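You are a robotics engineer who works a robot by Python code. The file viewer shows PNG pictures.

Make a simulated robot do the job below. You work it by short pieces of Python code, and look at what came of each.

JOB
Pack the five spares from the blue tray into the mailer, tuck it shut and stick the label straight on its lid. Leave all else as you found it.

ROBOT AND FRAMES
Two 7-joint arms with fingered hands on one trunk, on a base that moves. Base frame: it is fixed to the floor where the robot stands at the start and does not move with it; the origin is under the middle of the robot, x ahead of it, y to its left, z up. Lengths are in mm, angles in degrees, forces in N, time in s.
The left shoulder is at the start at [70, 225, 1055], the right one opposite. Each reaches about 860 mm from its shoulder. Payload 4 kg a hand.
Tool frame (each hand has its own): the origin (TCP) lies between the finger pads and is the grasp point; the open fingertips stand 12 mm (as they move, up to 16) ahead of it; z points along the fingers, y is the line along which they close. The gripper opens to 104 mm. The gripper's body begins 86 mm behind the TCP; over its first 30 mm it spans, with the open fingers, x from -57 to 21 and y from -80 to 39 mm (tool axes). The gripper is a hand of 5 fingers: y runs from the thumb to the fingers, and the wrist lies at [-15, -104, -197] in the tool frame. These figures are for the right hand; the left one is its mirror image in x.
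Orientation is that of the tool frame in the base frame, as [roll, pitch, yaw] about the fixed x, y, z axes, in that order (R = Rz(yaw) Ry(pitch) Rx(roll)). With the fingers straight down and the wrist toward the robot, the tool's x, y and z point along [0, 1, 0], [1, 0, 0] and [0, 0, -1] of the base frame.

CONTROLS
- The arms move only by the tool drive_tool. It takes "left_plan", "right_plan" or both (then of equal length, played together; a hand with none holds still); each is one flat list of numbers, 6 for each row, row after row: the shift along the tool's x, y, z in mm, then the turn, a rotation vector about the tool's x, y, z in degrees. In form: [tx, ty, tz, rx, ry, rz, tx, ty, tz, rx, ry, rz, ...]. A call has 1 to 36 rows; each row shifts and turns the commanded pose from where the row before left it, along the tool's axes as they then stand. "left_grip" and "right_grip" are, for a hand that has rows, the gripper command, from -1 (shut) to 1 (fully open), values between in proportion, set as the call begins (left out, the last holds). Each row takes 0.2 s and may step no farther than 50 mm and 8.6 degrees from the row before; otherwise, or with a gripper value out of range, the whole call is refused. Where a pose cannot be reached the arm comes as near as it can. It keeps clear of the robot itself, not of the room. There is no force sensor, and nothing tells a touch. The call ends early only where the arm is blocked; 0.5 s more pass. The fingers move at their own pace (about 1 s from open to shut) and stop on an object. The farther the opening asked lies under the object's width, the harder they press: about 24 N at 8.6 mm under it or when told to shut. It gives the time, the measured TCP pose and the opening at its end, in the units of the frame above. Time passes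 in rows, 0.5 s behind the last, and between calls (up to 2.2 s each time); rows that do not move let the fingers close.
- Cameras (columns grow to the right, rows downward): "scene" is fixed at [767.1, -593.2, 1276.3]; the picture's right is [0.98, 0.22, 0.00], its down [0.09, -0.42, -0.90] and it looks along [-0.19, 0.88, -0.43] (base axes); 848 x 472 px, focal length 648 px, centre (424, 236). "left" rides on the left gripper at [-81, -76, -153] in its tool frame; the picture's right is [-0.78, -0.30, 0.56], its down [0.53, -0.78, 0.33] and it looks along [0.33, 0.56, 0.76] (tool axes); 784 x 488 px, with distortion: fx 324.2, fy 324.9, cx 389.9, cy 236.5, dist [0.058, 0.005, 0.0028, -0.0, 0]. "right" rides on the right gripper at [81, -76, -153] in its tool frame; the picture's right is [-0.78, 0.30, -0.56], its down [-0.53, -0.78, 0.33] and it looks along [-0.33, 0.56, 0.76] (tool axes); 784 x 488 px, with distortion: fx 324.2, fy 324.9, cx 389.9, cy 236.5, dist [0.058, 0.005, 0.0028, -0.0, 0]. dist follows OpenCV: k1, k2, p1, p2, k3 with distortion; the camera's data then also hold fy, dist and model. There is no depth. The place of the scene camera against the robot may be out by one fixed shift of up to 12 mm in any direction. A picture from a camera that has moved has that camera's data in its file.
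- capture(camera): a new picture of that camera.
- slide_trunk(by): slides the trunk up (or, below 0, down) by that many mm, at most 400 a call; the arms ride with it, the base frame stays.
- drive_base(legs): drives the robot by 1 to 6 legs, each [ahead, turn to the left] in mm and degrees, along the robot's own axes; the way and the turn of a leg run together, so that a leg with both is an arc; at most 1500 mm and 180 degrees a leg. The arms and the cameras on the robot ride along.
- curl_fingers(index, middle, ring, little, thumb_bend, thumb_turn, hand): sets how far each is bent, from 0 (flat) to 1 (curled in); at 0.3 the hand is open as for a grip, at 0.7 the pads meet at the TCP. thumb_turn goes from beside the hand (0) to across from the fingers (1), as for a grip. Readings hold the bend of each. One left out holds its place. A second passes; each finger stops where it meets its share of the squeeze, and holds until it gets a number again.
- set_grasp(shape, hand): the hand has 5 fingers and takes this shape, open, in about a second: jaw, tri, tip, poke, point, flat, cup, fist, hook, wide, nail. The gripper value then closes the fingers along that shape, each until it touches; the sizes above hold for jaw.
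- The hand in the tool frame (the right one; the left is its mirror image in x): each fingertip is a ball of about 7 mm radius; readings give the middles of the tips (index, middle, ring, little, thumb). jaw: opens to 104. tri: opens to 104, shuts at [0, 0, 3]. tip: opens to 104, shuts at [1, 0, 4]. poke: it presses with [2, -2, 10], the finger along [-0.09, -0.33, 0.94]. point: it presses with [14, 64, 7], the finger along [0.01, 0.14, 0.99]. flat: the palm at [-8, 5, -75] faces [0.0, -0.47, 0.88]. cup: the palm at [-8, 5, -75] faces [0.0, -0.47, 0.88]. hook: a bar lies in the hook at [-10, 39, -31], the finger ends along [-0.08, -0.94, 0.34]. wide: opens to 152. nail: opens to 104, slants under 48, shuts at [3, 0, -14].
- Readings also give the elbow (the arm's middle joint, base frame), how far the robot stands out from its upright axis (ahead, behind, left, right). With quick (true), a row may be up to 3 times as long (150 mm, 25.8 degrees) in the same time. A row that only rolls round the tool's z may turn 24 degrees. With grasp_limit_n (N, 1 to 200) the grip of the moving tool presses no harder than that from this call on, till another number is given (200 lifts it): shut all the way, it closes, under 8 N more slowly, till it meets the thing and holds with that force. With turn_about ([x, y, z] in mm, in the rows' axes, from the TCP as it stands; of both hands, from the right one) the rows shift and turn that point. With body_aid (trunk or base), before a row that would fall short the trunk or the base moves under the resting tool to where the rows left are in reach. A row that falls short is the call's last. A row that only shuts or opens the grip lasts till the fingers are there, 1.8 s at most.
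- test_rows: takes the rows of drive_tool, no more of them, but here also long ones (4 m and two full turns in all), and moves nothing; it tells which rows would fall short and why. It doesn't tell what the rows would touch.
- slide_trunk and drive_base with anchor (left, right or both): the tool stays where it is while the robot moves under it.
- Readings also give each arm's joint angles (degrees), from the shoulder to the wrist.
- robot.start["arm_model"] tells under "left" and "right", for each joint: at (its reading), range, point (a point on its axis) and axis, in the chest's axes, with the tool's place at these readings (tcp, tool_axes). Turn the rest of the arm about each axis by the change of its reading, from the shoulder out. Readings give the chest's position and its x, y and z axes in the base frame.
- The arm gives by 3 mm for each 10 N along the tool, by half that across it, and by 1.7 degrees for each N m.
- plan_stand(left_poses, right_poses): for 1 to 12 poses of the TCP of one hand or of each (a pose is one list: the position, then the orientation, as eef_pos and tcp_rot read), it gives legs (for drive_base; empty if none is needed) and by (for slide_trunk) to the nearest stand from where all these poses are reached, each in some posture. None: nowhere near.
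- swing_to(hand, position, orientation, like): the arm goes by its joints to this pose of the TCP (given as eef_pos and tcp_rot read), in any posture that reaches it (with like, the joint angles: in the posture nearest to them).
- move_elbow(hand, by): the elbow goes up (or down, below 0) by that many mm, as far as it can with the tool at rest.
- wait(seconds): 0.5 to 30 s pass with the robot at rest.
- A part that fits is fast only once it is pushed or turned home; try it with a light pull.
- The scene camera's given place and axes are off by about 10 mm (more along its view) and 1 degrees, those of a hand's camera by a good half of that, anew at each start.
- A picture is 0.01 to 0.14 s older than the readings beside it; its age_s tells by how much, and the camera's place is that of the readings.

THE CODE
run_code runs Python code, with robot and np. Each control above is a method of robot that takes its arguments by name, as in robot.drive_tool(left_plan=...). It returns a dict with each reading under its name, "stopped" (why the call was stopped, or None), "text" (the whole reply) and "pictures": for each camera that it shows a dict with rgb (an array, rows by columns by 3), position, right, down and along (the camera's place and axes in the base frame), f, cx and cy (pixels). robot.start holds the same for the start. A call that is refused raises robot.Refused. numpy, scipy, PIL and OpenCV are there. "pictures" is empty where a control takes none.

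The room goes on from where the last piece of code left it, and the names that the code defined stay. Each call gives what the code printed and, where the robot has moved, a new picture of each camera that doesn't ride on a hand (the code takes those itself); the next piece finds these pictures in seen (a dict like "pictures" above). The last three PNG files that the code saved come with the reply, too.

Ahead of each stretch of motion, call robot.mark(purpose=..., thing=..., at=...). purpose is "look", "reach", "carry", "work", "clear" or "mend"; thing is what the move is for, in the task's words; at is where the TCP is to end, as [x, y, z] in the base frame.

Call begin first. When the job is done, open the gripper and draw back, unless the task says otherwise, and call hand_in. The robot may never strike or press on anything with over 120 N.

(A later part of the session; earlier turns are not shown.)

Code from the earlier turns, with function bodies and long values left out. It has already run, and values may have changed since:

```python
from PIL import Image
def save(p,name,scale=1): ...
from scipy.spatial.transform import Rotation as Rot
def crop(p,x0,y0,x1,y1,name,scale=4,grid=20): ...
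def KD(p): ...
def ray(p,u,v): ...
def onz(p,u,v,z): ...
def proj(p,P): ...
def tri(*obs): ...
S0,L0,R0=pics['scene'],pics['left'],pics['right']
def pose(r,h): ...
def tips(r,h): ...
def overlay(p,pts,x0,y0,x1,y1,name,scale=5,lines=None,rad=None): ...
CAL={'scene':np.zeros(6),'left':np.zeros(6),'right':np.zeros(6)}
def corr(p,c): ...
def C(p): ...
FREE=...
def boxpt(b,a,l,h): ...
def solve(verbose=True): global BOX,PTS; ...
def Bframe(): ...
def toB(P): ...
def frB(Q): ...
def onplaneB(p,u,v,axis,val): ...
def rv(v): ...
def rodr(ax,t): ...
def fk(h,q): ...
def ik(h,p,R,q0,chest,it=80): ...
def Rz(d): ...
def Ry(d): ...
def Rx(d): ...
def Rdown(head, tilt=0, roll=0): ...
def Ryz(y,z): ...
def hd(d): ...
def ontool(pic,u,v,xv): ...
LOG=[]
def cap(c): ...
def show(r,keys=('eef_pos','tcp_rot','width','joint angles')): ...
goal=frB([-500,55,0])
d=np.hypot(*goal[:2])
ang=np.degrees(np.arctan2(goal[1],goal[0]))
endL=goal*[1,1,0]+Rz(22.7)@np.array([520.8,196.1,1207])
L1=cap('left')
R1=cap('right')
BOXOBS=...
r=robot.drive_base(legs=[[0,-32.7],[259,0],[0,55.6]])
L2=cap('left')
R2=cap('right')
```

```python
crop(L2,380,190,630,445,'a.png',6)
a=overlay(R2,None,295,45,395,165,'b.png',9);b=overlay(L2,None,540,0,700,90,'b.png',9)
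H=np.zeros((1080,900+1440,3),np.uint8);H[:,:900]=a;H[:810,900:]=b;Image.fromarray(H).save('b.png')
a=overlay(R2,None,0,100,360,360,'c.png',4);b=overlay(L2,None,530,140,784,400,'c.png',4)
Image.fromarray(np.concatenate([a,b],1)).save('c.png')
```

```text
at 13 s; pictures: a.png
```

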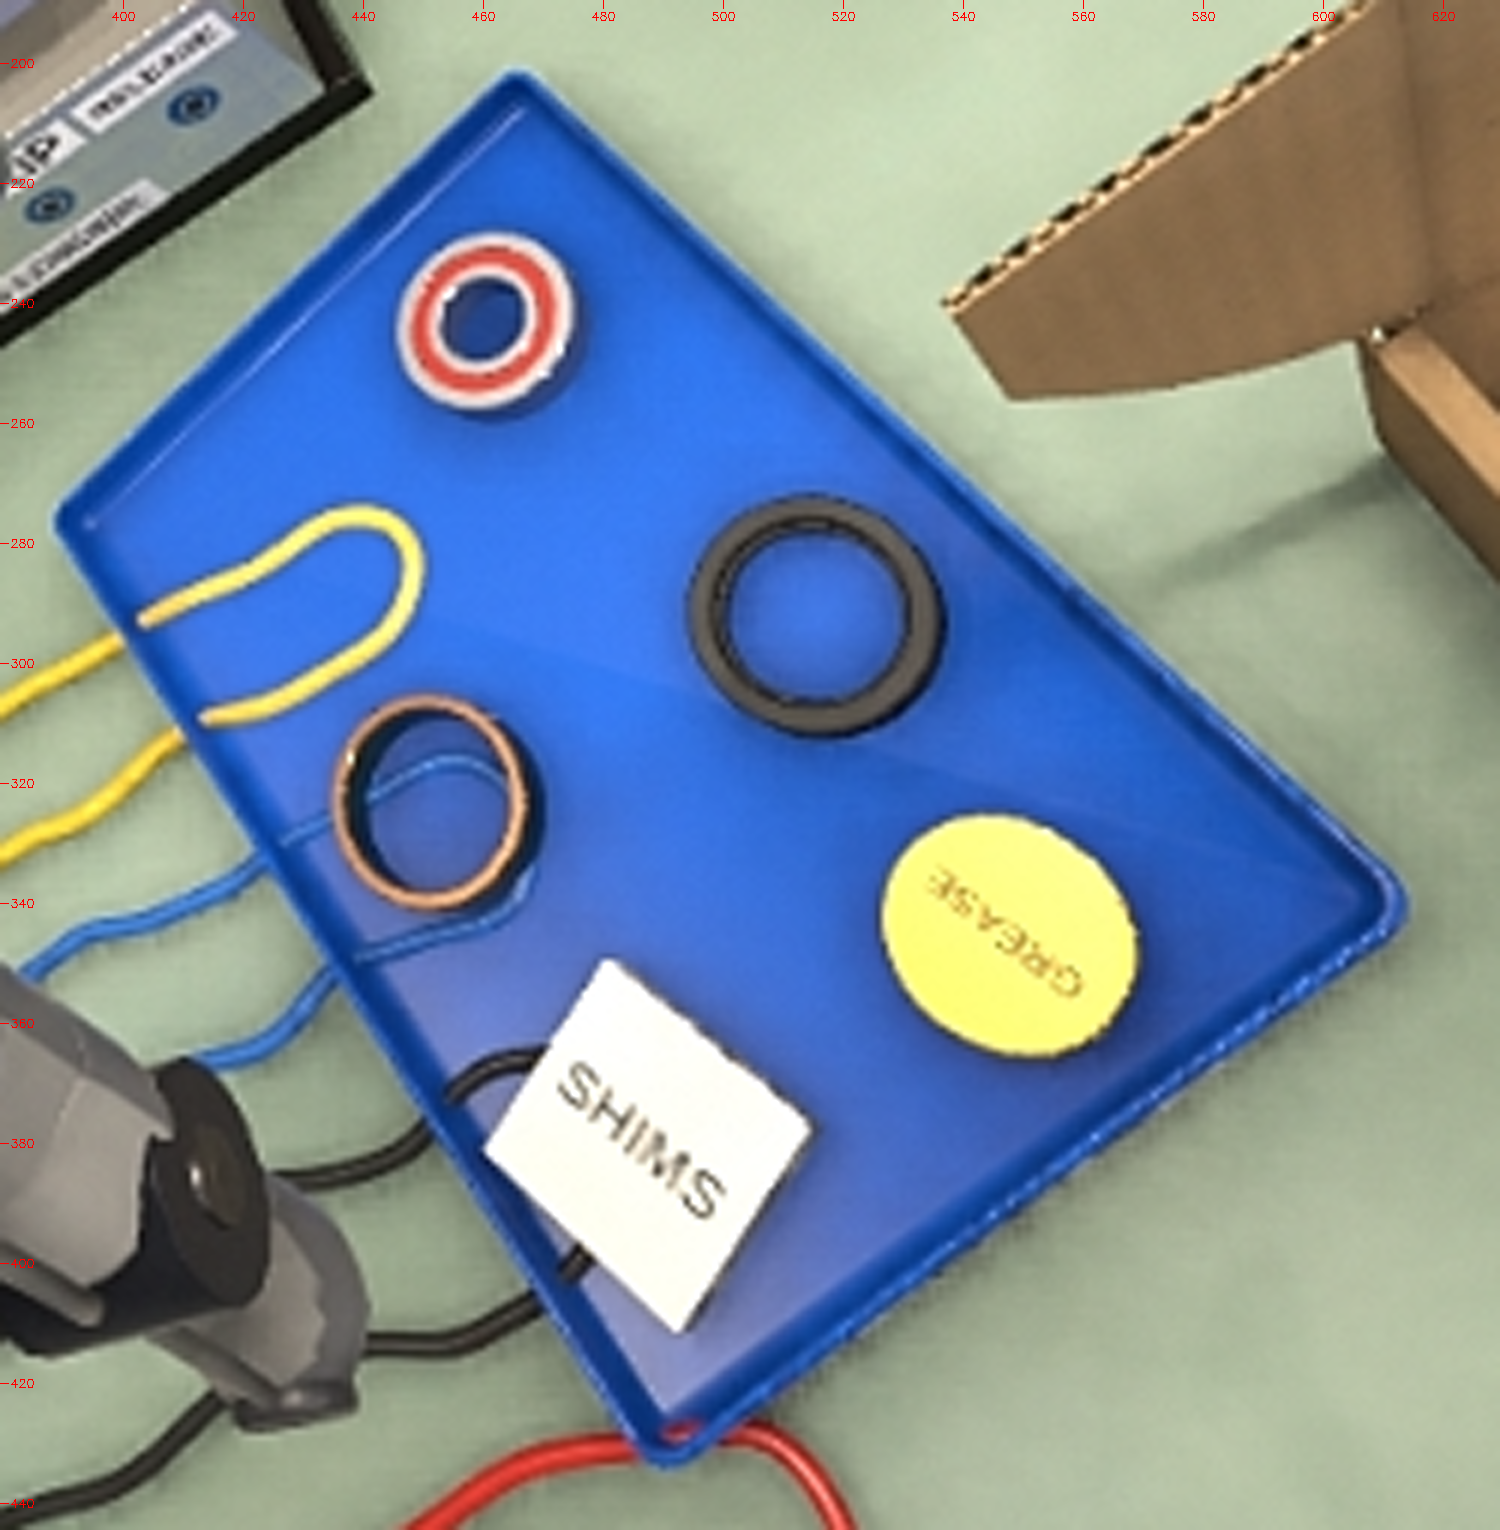

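View /workdir/runs/start0/b.png

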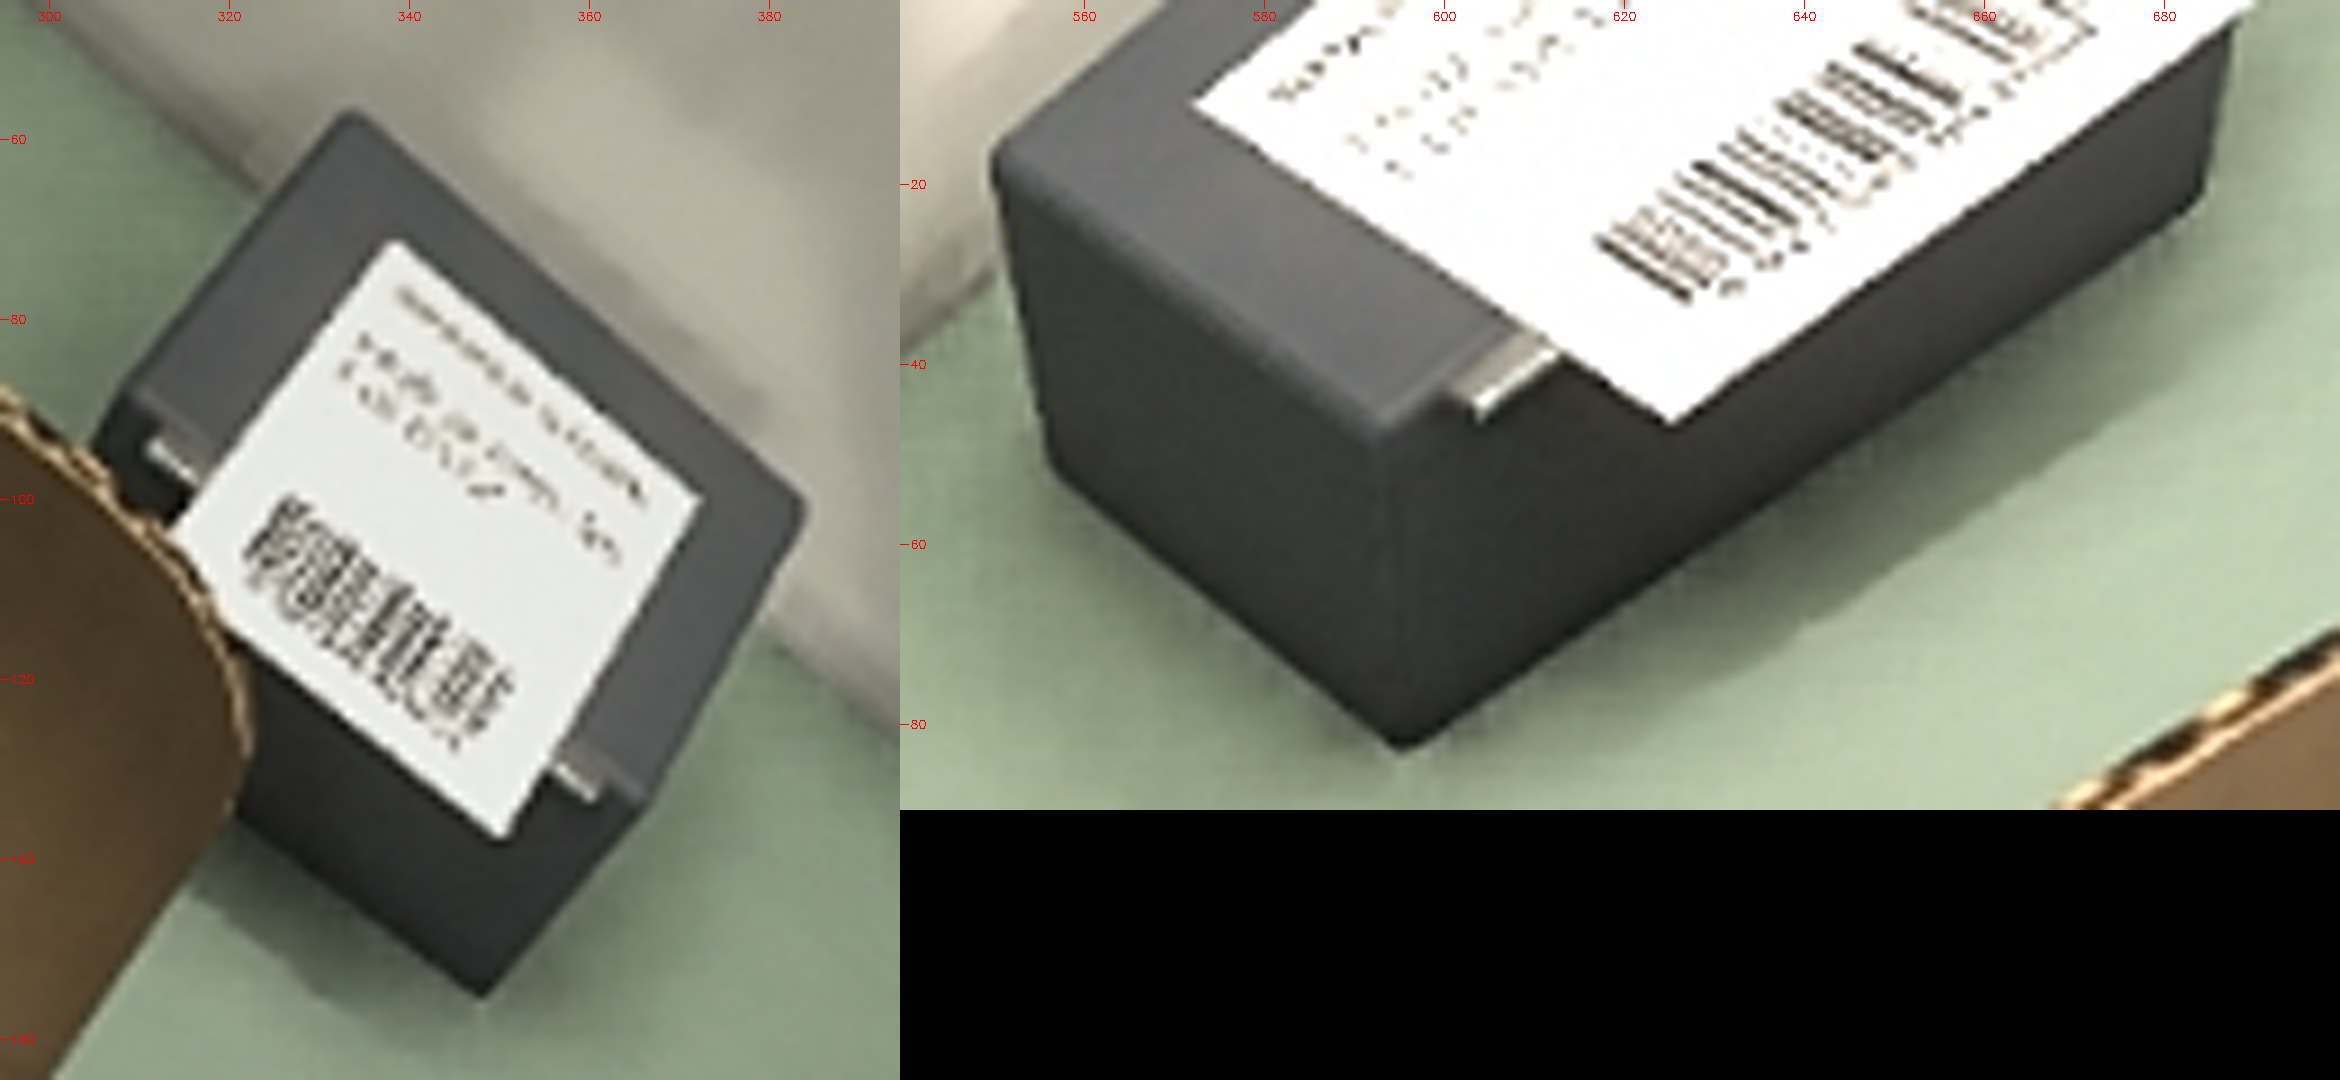

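View /workdir/runs/start0/c.png

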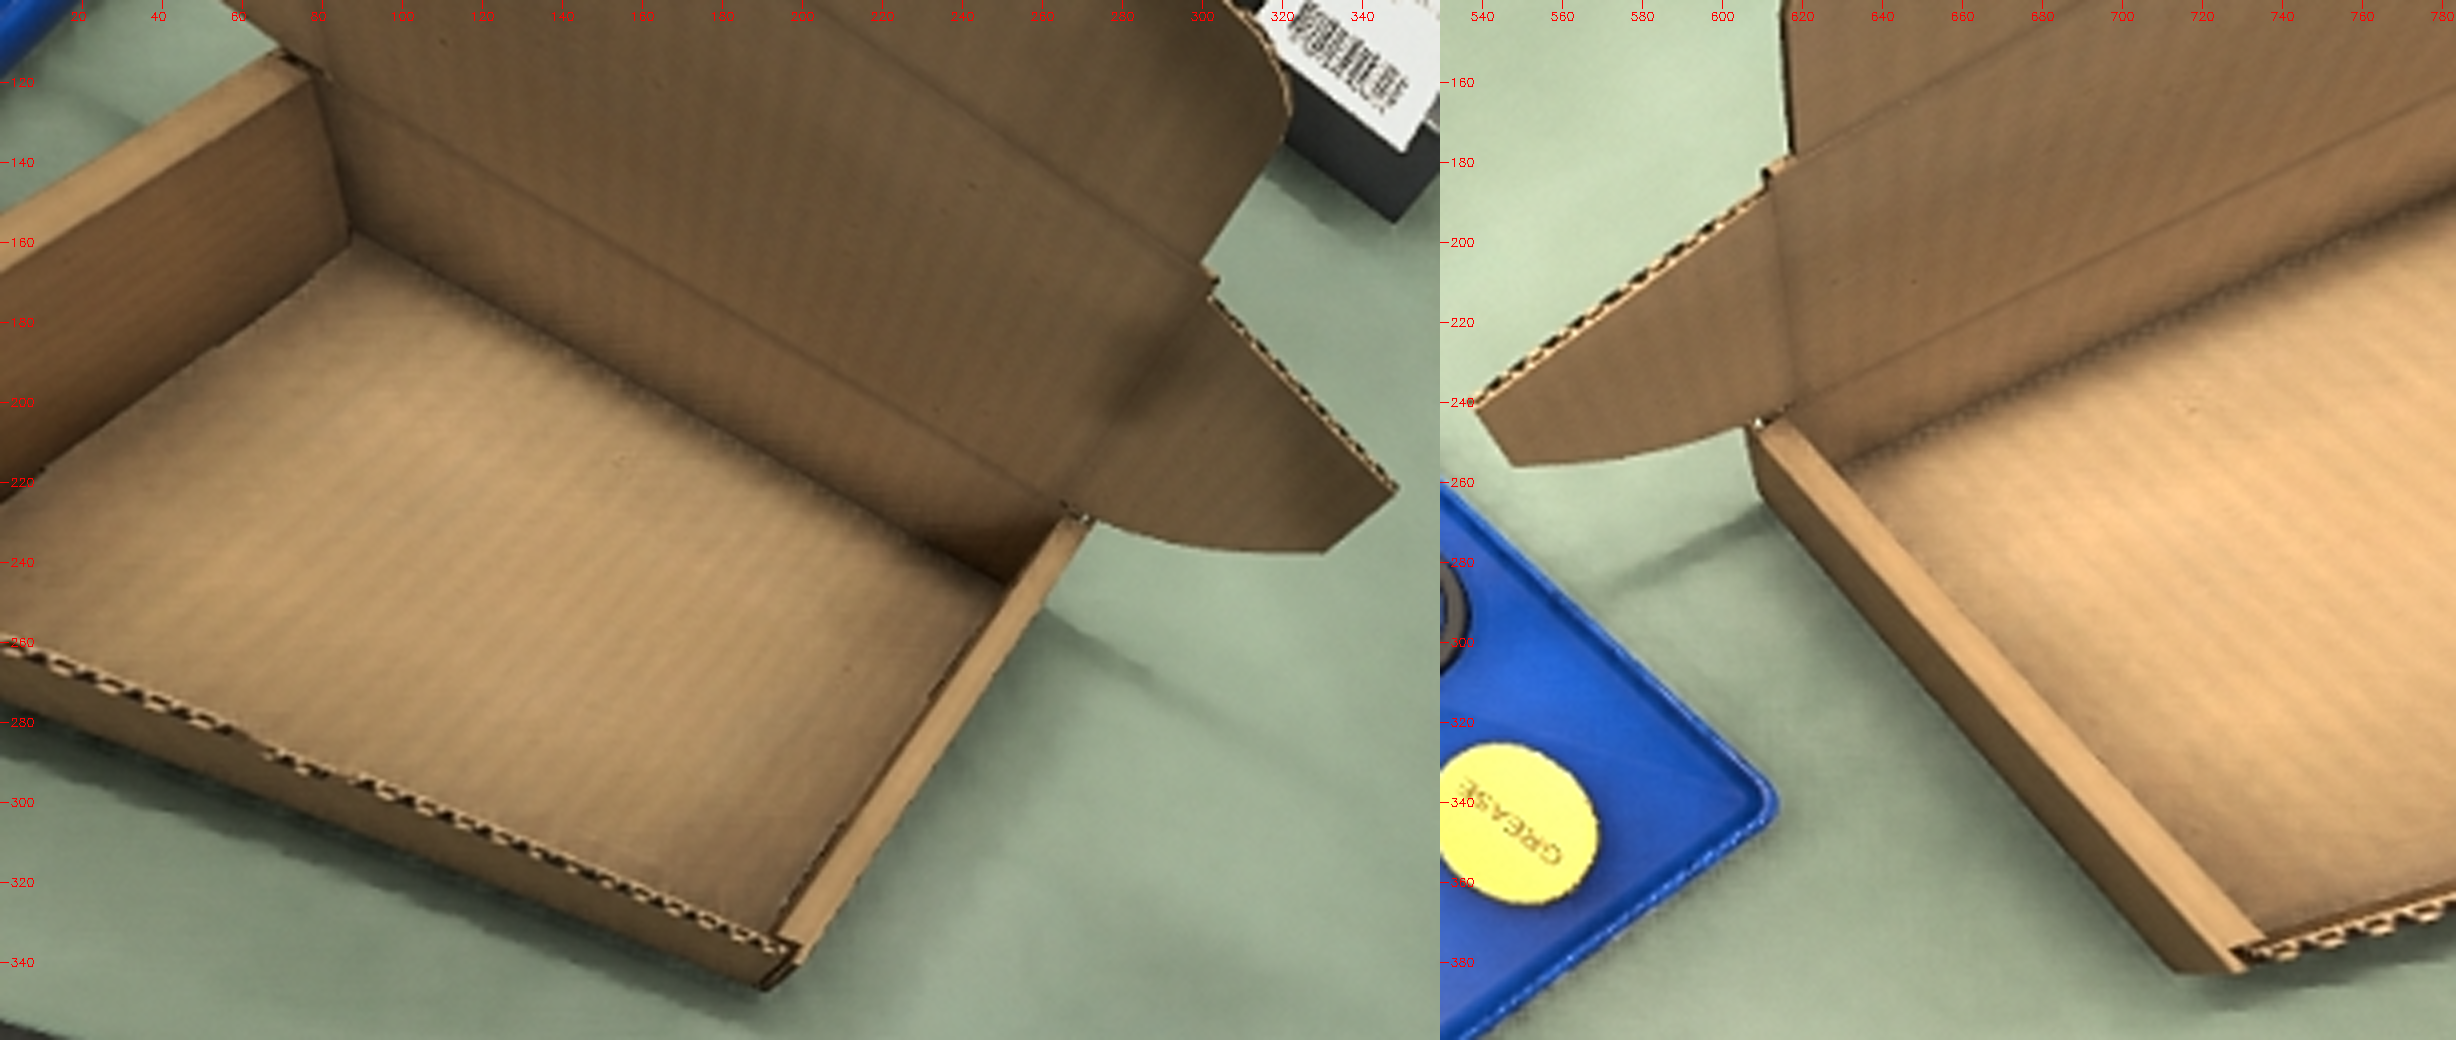

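```python
BOXOBS+=[(L2,(-1,1,1),730,382.8),(L2,(-1,1,0),713.5,382.8),(L2,(1,1,1),605.3,245.3),(L2,(1,1,0),609,262.5),
 (R2,(-1,-1,1),199.3,340.8),(R2,(-1,-1,0),191,347.7),(R2,(1,-1,1),273.2,228.7),(R2,(1,1,1),68,111.7)]
FREE['wingLtip'].append((L2,536.5,240.3));FREE['wingL2'].append((L2,548,256.2));FREE['wingRtip'].append((R2,349.2,221.7));FREE['wingR2'].append((R2,330.7,237.7))
FREE['shimA'].append((L2,480.7,349));FREE['shimB'].append((L2,515,377.7));FREE['shimC'].append((L2,492.5,411.7));FREE['shimD'].append((L2,460,381.5))
FREE['creaseL'].append((L2,610.5,182.5));FREE['creaseR']=[(S0,620.5,170.5),(R2,304,169.7)]
FREE['floorBR'].append((R2,251.5,245.5));FREE['floorBL'].append((R2,87,157.3));FREE['grease'].append((L2,547.7,345.3))
FREE['bearing']=[(L1,392,239.8),(L2,460.5,243)];FREE['seal']=[(L1,443.6,258.3),(L2,515,291.8)];FREE['bush']=[(L1,403.7,305.2),(L2,451,323.2),(S0,493.8,195.3)]
FREE['labFL']=[(S0,789,277.8),(L2,625.5,46.7)];FREE['labFR']=[(S0,844.5,319.7),(R2,350.2,138)];FREE['labBL']=[(L2,571.8,11),(R2,338.2,70.8),(L1,412.5,57.7)];FREE['labBR']=[(R2,372.6,100),(L1,435.5,25)]
FREE['dispFL0']=[(S0,788.3,324.5),(L2,595.3,83.3)];FREE['dispFR0']=[(L2,684.5,22),(R2,348,155.5)]
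FREE['barL']=[(L2,604,46),(R2,311,94.5)]
solve(False)
print({k:(np.round(np.degrees(v[:3]),2).tolist(),v[3:].round(1).tolist()) for k,v in CAL.items()},BOX,np.degrees(BOX[3]))
for n in PTS: print(n,toB(PTS[n]),[np.round(proj(C(p),PTS[n])[0]-[u,v],1).tolist() for p,u,v in FREE[n]])
def dia(p,n,pts):
    h=toB(PTS[n])[2];c=toB(PTS[n]);return [round(2*np.linalg.norm((onplaneB(p,u,v,2,h)-c)[:2]),1) for u,v in pts]
print('grease',dia(L2,'grease',[(526.2,342),(569.2,349),(545,325),(551,365.8)]))
print('bearing',dia(L2,'bearing',[(445.7,244),(475.5,241.5),(461,228.2),(459.5,257.8)]))
print('seal',dia(L2,'seal',[(494,290),(536,293),(514,271.8),(516,312)]),dia(L2,'seal',[(498.5,290),(531,292)]))
print('bush',dia(L2,'bush',[(434.7,323),(467.5,323),(451,305.3),(451,341.2)]))
for uv in [(466,201),(388.5,276),(490,434),(614.5,340)]: print('tray',onplaneB(L2,*uv,2,14))
print('tray floor',tri((C(L2),466.5,207.5),(C(L1),389.5,212.5)), toB(tri((C(L2),466.5,207.5),(C(L1),389.5,212.5))[0]))
print('tray rim',toB(tri((C(L2),613,339),(C(L1),518.5,259.5),(C(L0),468.5,205))[0]))
print('shim bottom',onplaneB(S0,437.7,221.5,1,285),'bush bottom',onplaneB(S0,494.5,210.5,1,306))
print('inner walls',onplaneB(R2,265,229,2,79),onplaneB(R2,193,333,2,79),onplaneB(R2,77.5,117.5,2,79),onplaneB(L2,735,374,2,79),'front top',onplaneB(R2,120,306.5,2,78),'wing crease',onplaneB(R2,283,200,0,69.5),onplaneB(L2,615,210,0,69.5),'tuck crease',onplaneB(R2,260,138.5,0,69.5),'hinge',onplaneB(R2,180,178,0,69.5))
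print('tuck edge',[onplaneB(R2,u,v,0,70) for u,v in [(299.5,165),(320,134),(322,122),(314,107),(240,46),(185,0)]])
print('wing edge',[onplaneB(R2,u,v,0,70) for u,v in [(273,229),(290,234.5),(310,237.5),(330.7,237.7),(349,222),(302,173)]])
```

```text
{'scene': ([-0.61, -0.86, -0.22], [-0.8, 4.0, 14.4]), 'left': ([-0.29, -0.25, -0.47], [2.3, 0.0, -6.0]), 'right': ([0.45, -0.47, 0.18], [-5.1, -3.2, -1.8])} [700.1   1.1 861.2   0.4 145.2 219.   78.9] 23.0305659984773
wingLtip [ 71.9 166.3 186.9] [[0.9, -0.8], [-0.0, 0.5], [-0.3, 0.0], [1.0, 0.2]]
shimA [ 42.  312.6  13.7] [[0.2, 0.0], [-0.1, 0.1], [-0.1, -0.1], [0.2, 0.2]]
shimB [ -6.3 286.   13.9] [[-0.7, 0.0], [0.1, -0.0], [-0.5, 0.2], [0.2, -0.5]]
hingeL [70.1 99.1 81.6] [[-0.5, 0.8], [-0.5, -0.8], [-0.2, 0.6]]
wingRtip [  72.5 -167.   187.1] [[-0.1, 0.1], [0.6, 0.0], [-0.3, -0.3]]
wingR2 [  72.  -167.4  140. ] [[-0.8, 0.6], [0.5, -0.6], [0.4, -0.9]]
wingL2 [ 69.1 166.8 142.6] [[0.4, 0.0], [-1.1, -0.6], [0.0, 0.5]]
shimC [-32.7 334.3  13.5] [[-0.1, 0.3], [-1.0, -0.3], [0.4, 0.4]]
shimD [ 15. 361.  14.] [[-0.2, 0.2], [-0.7, -0.2], [0.3, 0.1]]
creaseL [ 71.9  98.2 218. ] [[0.3, -0.0], [-0.6, 0.2], [0.4, 0.2]]
floorBR [  70.1 -100.6    1.6] [[-1.6, -1.1], [-0.0, 0.5], [-0.5, 0.7]]
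floorBL [ 69.1 101.3   2.6] [[0.2, -0.4], [-0.7, -0.0], [0.4, 0.8]]
notchL [-71.6  11.5  78. ] [[0.2, -0.0], [-0.6, -0.7], [-0.5, 0.6]]
grease [ 11.8 228.3  17.3] [[0.1, 0.3], [-0.6, -0.4], [0.2, 0.1]]
creaseR [ 71.2 -99.5 219.6] [[-0.1, 0.1], [0.1, -0.2]]
bearing [205.8 266.9  12.5] [[-0.1, 0.0], [0.1, -0.0]]
seal [ 94.5 231.    4.4] [[-0.1, 0.1], [0.1, -0.0]]
bush [ 93.  337.6  16.8] [[-0.6, -0.2], [0.2, 0.0], [-0.3, 0.2]]
labFL [296.  -55.7  72. ] [[0.0, -0.0], [0.0, 0.0]]
labFR [ 293.6 -134.9   72.9] [[0.0, -0.0], [-0.0, 0.0]]
labBL [418.1 -57.9  68.1] [[0.2, -0.0], [0.4, -0.4], [0.2, 0.6]]
labBR [ 416.7 -135.7   69.1] [[0.2, -0.3], [0.4, 0.2]]
dispFL0 [331.4 -34.8  -2.9] [[0.3, -0.2], [0.3, 0.6]]
dispFR0 [ 334.6 -156.1   -7.4] [[0.0, 0.0], [0.0, -0.0]]
barL [324.5 -46.4  66.4] [[-0.1, -0.1], [-0.1, 0.1]]
grease [np.float64(52.0), np.float64(47.0), np.float64(50.5), np.float64(47.8)]
bearing [np.float64(54.8), np.float64(51.8), np.float64(53.9), np.float64(52.2)]
seal [np.float64(61.7), np.float64(56.2), np.float64(60.3), np.float64(58.3)] [np.float64(48.2), np.float64(43.2)]
bush [np.float64(56.9), np.float64(53.1), np.float64(55.1), np.float64(52.7)]
tray [269.8 224.   14. ]
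tray [225.7 416.1  14. ]
tray [-53.2 349.8  14. ]
tray [ -9.1 160.3  14. ]
tray floor (array([855.5, 316.9, 861.5]), [0.7, 0.7]) [266.5 229.9   0.3]
tray rim [ -7.9 160.3   8.7]
shim bottom [ -5.1 285.    4.4] bush bottom [ 86.5 306.    5.7]
inner walls [  66.9 -102.1   79. ] [ -69.  -101.4   79. ] [ 70.8 100.8  79. ] [-68.3 102.3  79. ] front top [-71.3 -36.9  78. ] wing crease [ 69.5 -99.7 156.4] [ 69.5  98.8 168.4] tuck crease [ 69.5 -55.6 222.7] hinge [69.5  2.6 77.7]
tuck edge [array([ 70. , -93.9, 222.9]), array([ 70. , -93.9, 271.5]), array([ 70. , -90.4, 283.4]), array([ 70. , -80.3, 290.6]), array([ 70. , -23.3, 292.7]), array([ 70. ,  11.4, 294.2])]
wing edge [array([  70. , -109.8,   83.9]), array([  70. , -129.8,   94.7]), array([  70. , -150. ,  115.1]), array([  70. , -167.2,  141.3]), array([  70. , -166.6,  190. ]), array([ 70. , -99.6, 214.9])]
at 13 s; pictures: none, as the robot has not moved
```

```python
from scipy.spatial.transform import Slerp
from scipy.ndimage import gaussian_filter1d
BOX0=BOX.copy()
def Bframe():
    c,s=np.cos(BOX0[3]),np.sin(BOX0[3]); return np.array([BOX0[0],BOX0[1],BOX0[2]]),np.array([[c,-s,0],[s,c,0],[0,0,1]])
LAST=dict(r)
def cur(h): return pose(LAST,h)
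def dense(P0,R0,wps,blend=25):
    Ps=[P0]+[np.array(w[0],float) for w in wps];Rs=[R0]+[w[1] for w in wps]
    s=[0]
    for i in range(1,len(Ps)):
        ang=np.degrees(Rot.from_matrix(Rs[i-1].T@Rs[i]).magnitude())
        s.append(s[-1]+max(np.linalg.norm(Ps[i]-Ps[i-1]),ang*5.5,0.5))
    n=max(int(s[-1]*2),20);t=np.linspace(0,s[-1],n)
    P=np.stack([np.interp(t,s,np.array(Ps)[:,k]) for k in range(3)],1)
    Q=Slerp(s,Rot.from_matrix(Rs))(t).as_quat()
    for i in range(1,n):
        if Q[i]@Q[i-1]<0: Q[i]*=-1
    X=np.concatenate([P,Q],1)
    if blend>0 and len(wps)>1:
        sg=blend/2/(t[1]-t[0]);m=min(int(4*sg)+1,n-1)
        E=np.concatenate([2*X[0]-X[m:0:-1],X,2*X[-1]-X[-2:-m-2:-1]])
        X=gaussian_filter1d(E,sg,axis=0,mode='nearest',truncate=min(4,m/sg))[m:m+n]
    return t,X
def profile(Ltot,v,acc,n=None,v0=None,v1=None):
    v0=acc*0.7 if v0 is None else v0;v1=acc*0.4 if v1 is None else v1
    for N in ([n] if n else range(1,200)):
        k=np.arange(N);w=np.minimum(v,np.minimum(v0+acc*k,v1+acc*(N-1-k)))
        if w.sum()>=Ltot: break
    return np.cumsum(w)/w.sum()*Ltot
def path(h,wps,v=42,acc=14,blend=30,n=None,start=None,v0=None,v1=None):
    P0,R0=start or cur(h);t,X=dense(P0,R0,wps,blend)
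    s=profile(t[-1],v,acc,n,v0,v1)
    Y=np.stack([np.interp(s,t,X[:,k]) for k in range(7)],1)
    return [(P0,R0)]+[(y[:3],Rot.from_quat(y[3:]).as_matrix()) for y in Y]
def rows(ps):
    out=[]
    for (p0,R0),(p1,R1) in zip(ps[:-1],ps[1:]):
        out+=list((p1-p0)@R0)+list(np.degrees(Rot.from_matrix(R0.T@R1).as_rotvec()))
    return [float(x) for x in out]
CMD={}
def run(left=None,right=None,lg=None,rg=None,quiet=False,**kw):
    global LAST
    a=dict(kw)
    if left is not None: a['left_plan']=rows(left)
    if right is not None: a['right_plan']=rows(right)
    if lg is not None: a['left_grip']=float(lg)
    if rg is not None: a['right_grip']=float(rg)
    r=robot.drive_tool(**a);LAST={**LAST,**r}
    for h,ps in(('left',left),('right',right)):
        if ps is not None:
            CMD[h]=ps[-1];p,R=pose(r,h)
            if not quiet: print(h,'rows',len(ps)-1,'t',r['time_s'],'B',toB(p),'err',toB(p)-toB(ps[-1][0]),'rot err',np.degrees(Rot.from_matrix(ps[-1][1].T@R).as_rotvec()),'w',r[h+'_width'],'q',np.round(r[h+'_joint angles']),'stopped',r['stopped'])
    if r['stopped']: print(r['text'])
    return r
def test(left=None,right=None):
    a={}
    if left is not None: a['left_plan']=rows(left)
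    if right is not None: a['right_plan']=rows(right)
    return robot.test_rows(**a)
def G(w): return w/52-1
def mark(purpose,thing,P): robot.mark(purpose=purpose,thing=thing,at=[round(float(x),1) for x in P])
def hold(h,n=1,start=None): return [start or cur(h)]*(n+1)
sh=np.mean([toB(PTS['shim'+k]) for k in 'ABCD'],0);dv=toB(PTS['shimA'])-toB(PTS['shimB'])+toB(PTS['shimD'])-toB(PTS['shimC']);shh=np.degrees(np.arctan2(dv[1],dv[0]));print(sh,shh)
Rs=Rdown(shh);Pg=frB([sh[0],sh[1],21])-Rs[:,0]*8
ps=path('left',[(Pg+[0,0,110],Rs),(Pg+[0,0,45],Rs)])
t=test(left=ps);print(t['text']);print(t.keys())
mark('reach','shims box (spare)',Pg)
r=run(left=ps,lg=G(68));print(r['left_fingertips'],r['chest position'])
L3=cap('left');save(L3,'a.png',2)
```

```text
[  4.5 323.5  13.8] 28.992856176123926
every row is in reach
left fingertips at the last pose, as now bent (base frame): [[624.0, 338.0, 925.0], [612.0, 349.0, 924.0], [599.0, 361.0, 928.0], [585.0, 368.0, 947.0], [548.0, 250.0, 926.0]]
dict_keys(['stopped', 'text', 'every row is in reach', 'left fingertips at the last pose, as now bent (base frame)', 'pictures'])
left rows 10 t 15.8 B [  9.2 317.7  67.2] err [0.8 1.2 1.2] rot err [0.1 0.  0.2] w 68.5 q [ 46.  53. -62. 119.  27. -92.  86.] stopped None
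[[-6.3, 40.7, 4.1], [11.0, 40.9, 4.4], [26.8, 41.7, -0.6], [43.1, 42.4, -12.5], [0.6, -41.8, 3.0]] [217.8, -140.0, 1252.5]
at 16 s; pictures: scene, a.png
```

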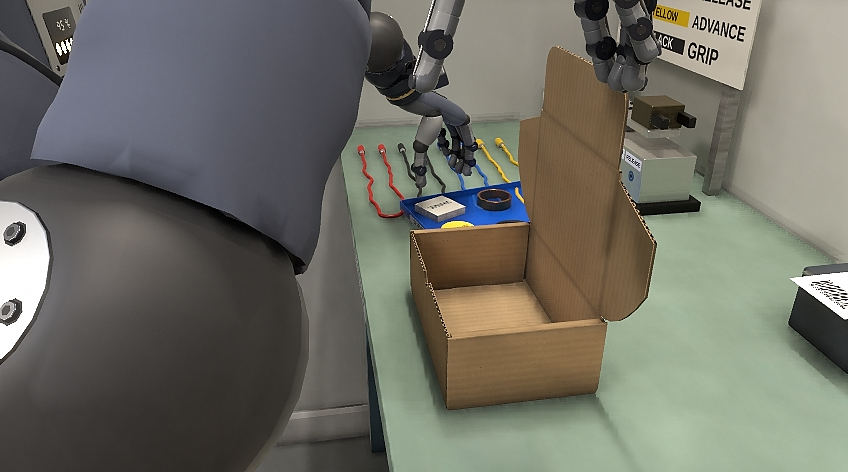

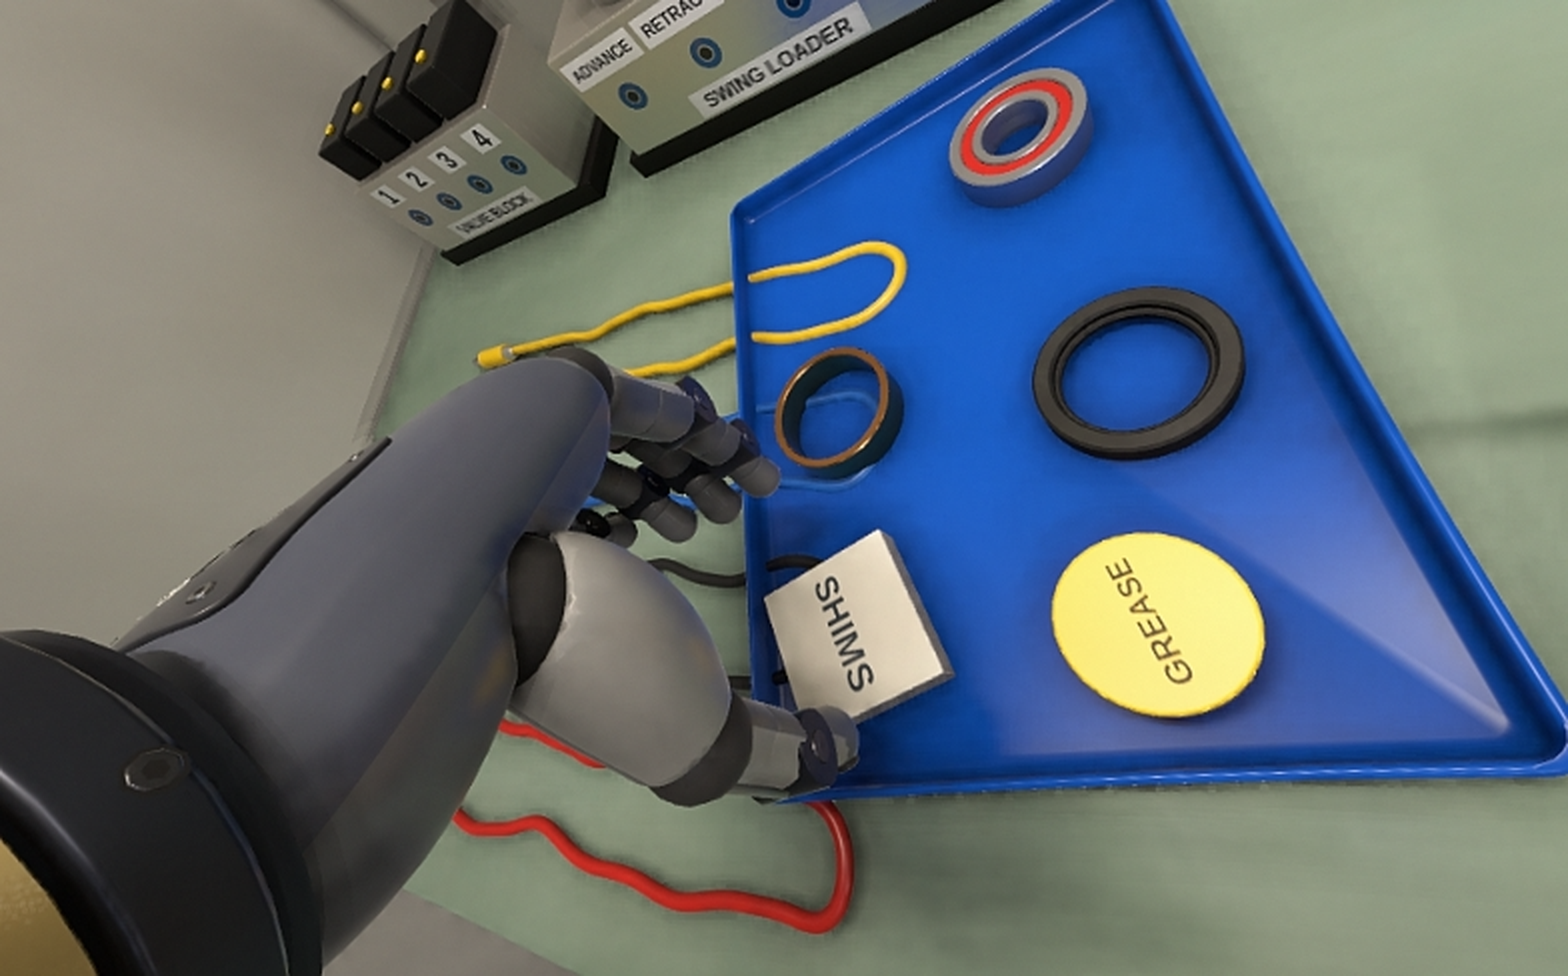

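```python
crop(L3,360,160,500,410,'a.png',6)
crop(L3,460,20,650,240,'b.png',7)
circ=lambda c,d,h:[frB([c[0]+d/2*np.cos(t),c[1]+d/2*np.sin(t),h]) for t in np.linspace(0,2*np.pi,25)]
ln=[[PTS['shim'+k] for k in 'ABCDA']]+[circ(toB(PTS[n]),d,toB(PTS[n])[2]) for n,d in [('grease',49.5),('bearing',52),('seal',59),('bush',54.5)]]
im=overlay(C(L3),tips(LAST,'left'),280,20,660,410,'c.png',4,lines=ln,rad=7)
```

```text
at 16 s; pictures: a.png, b.png, c.png
```

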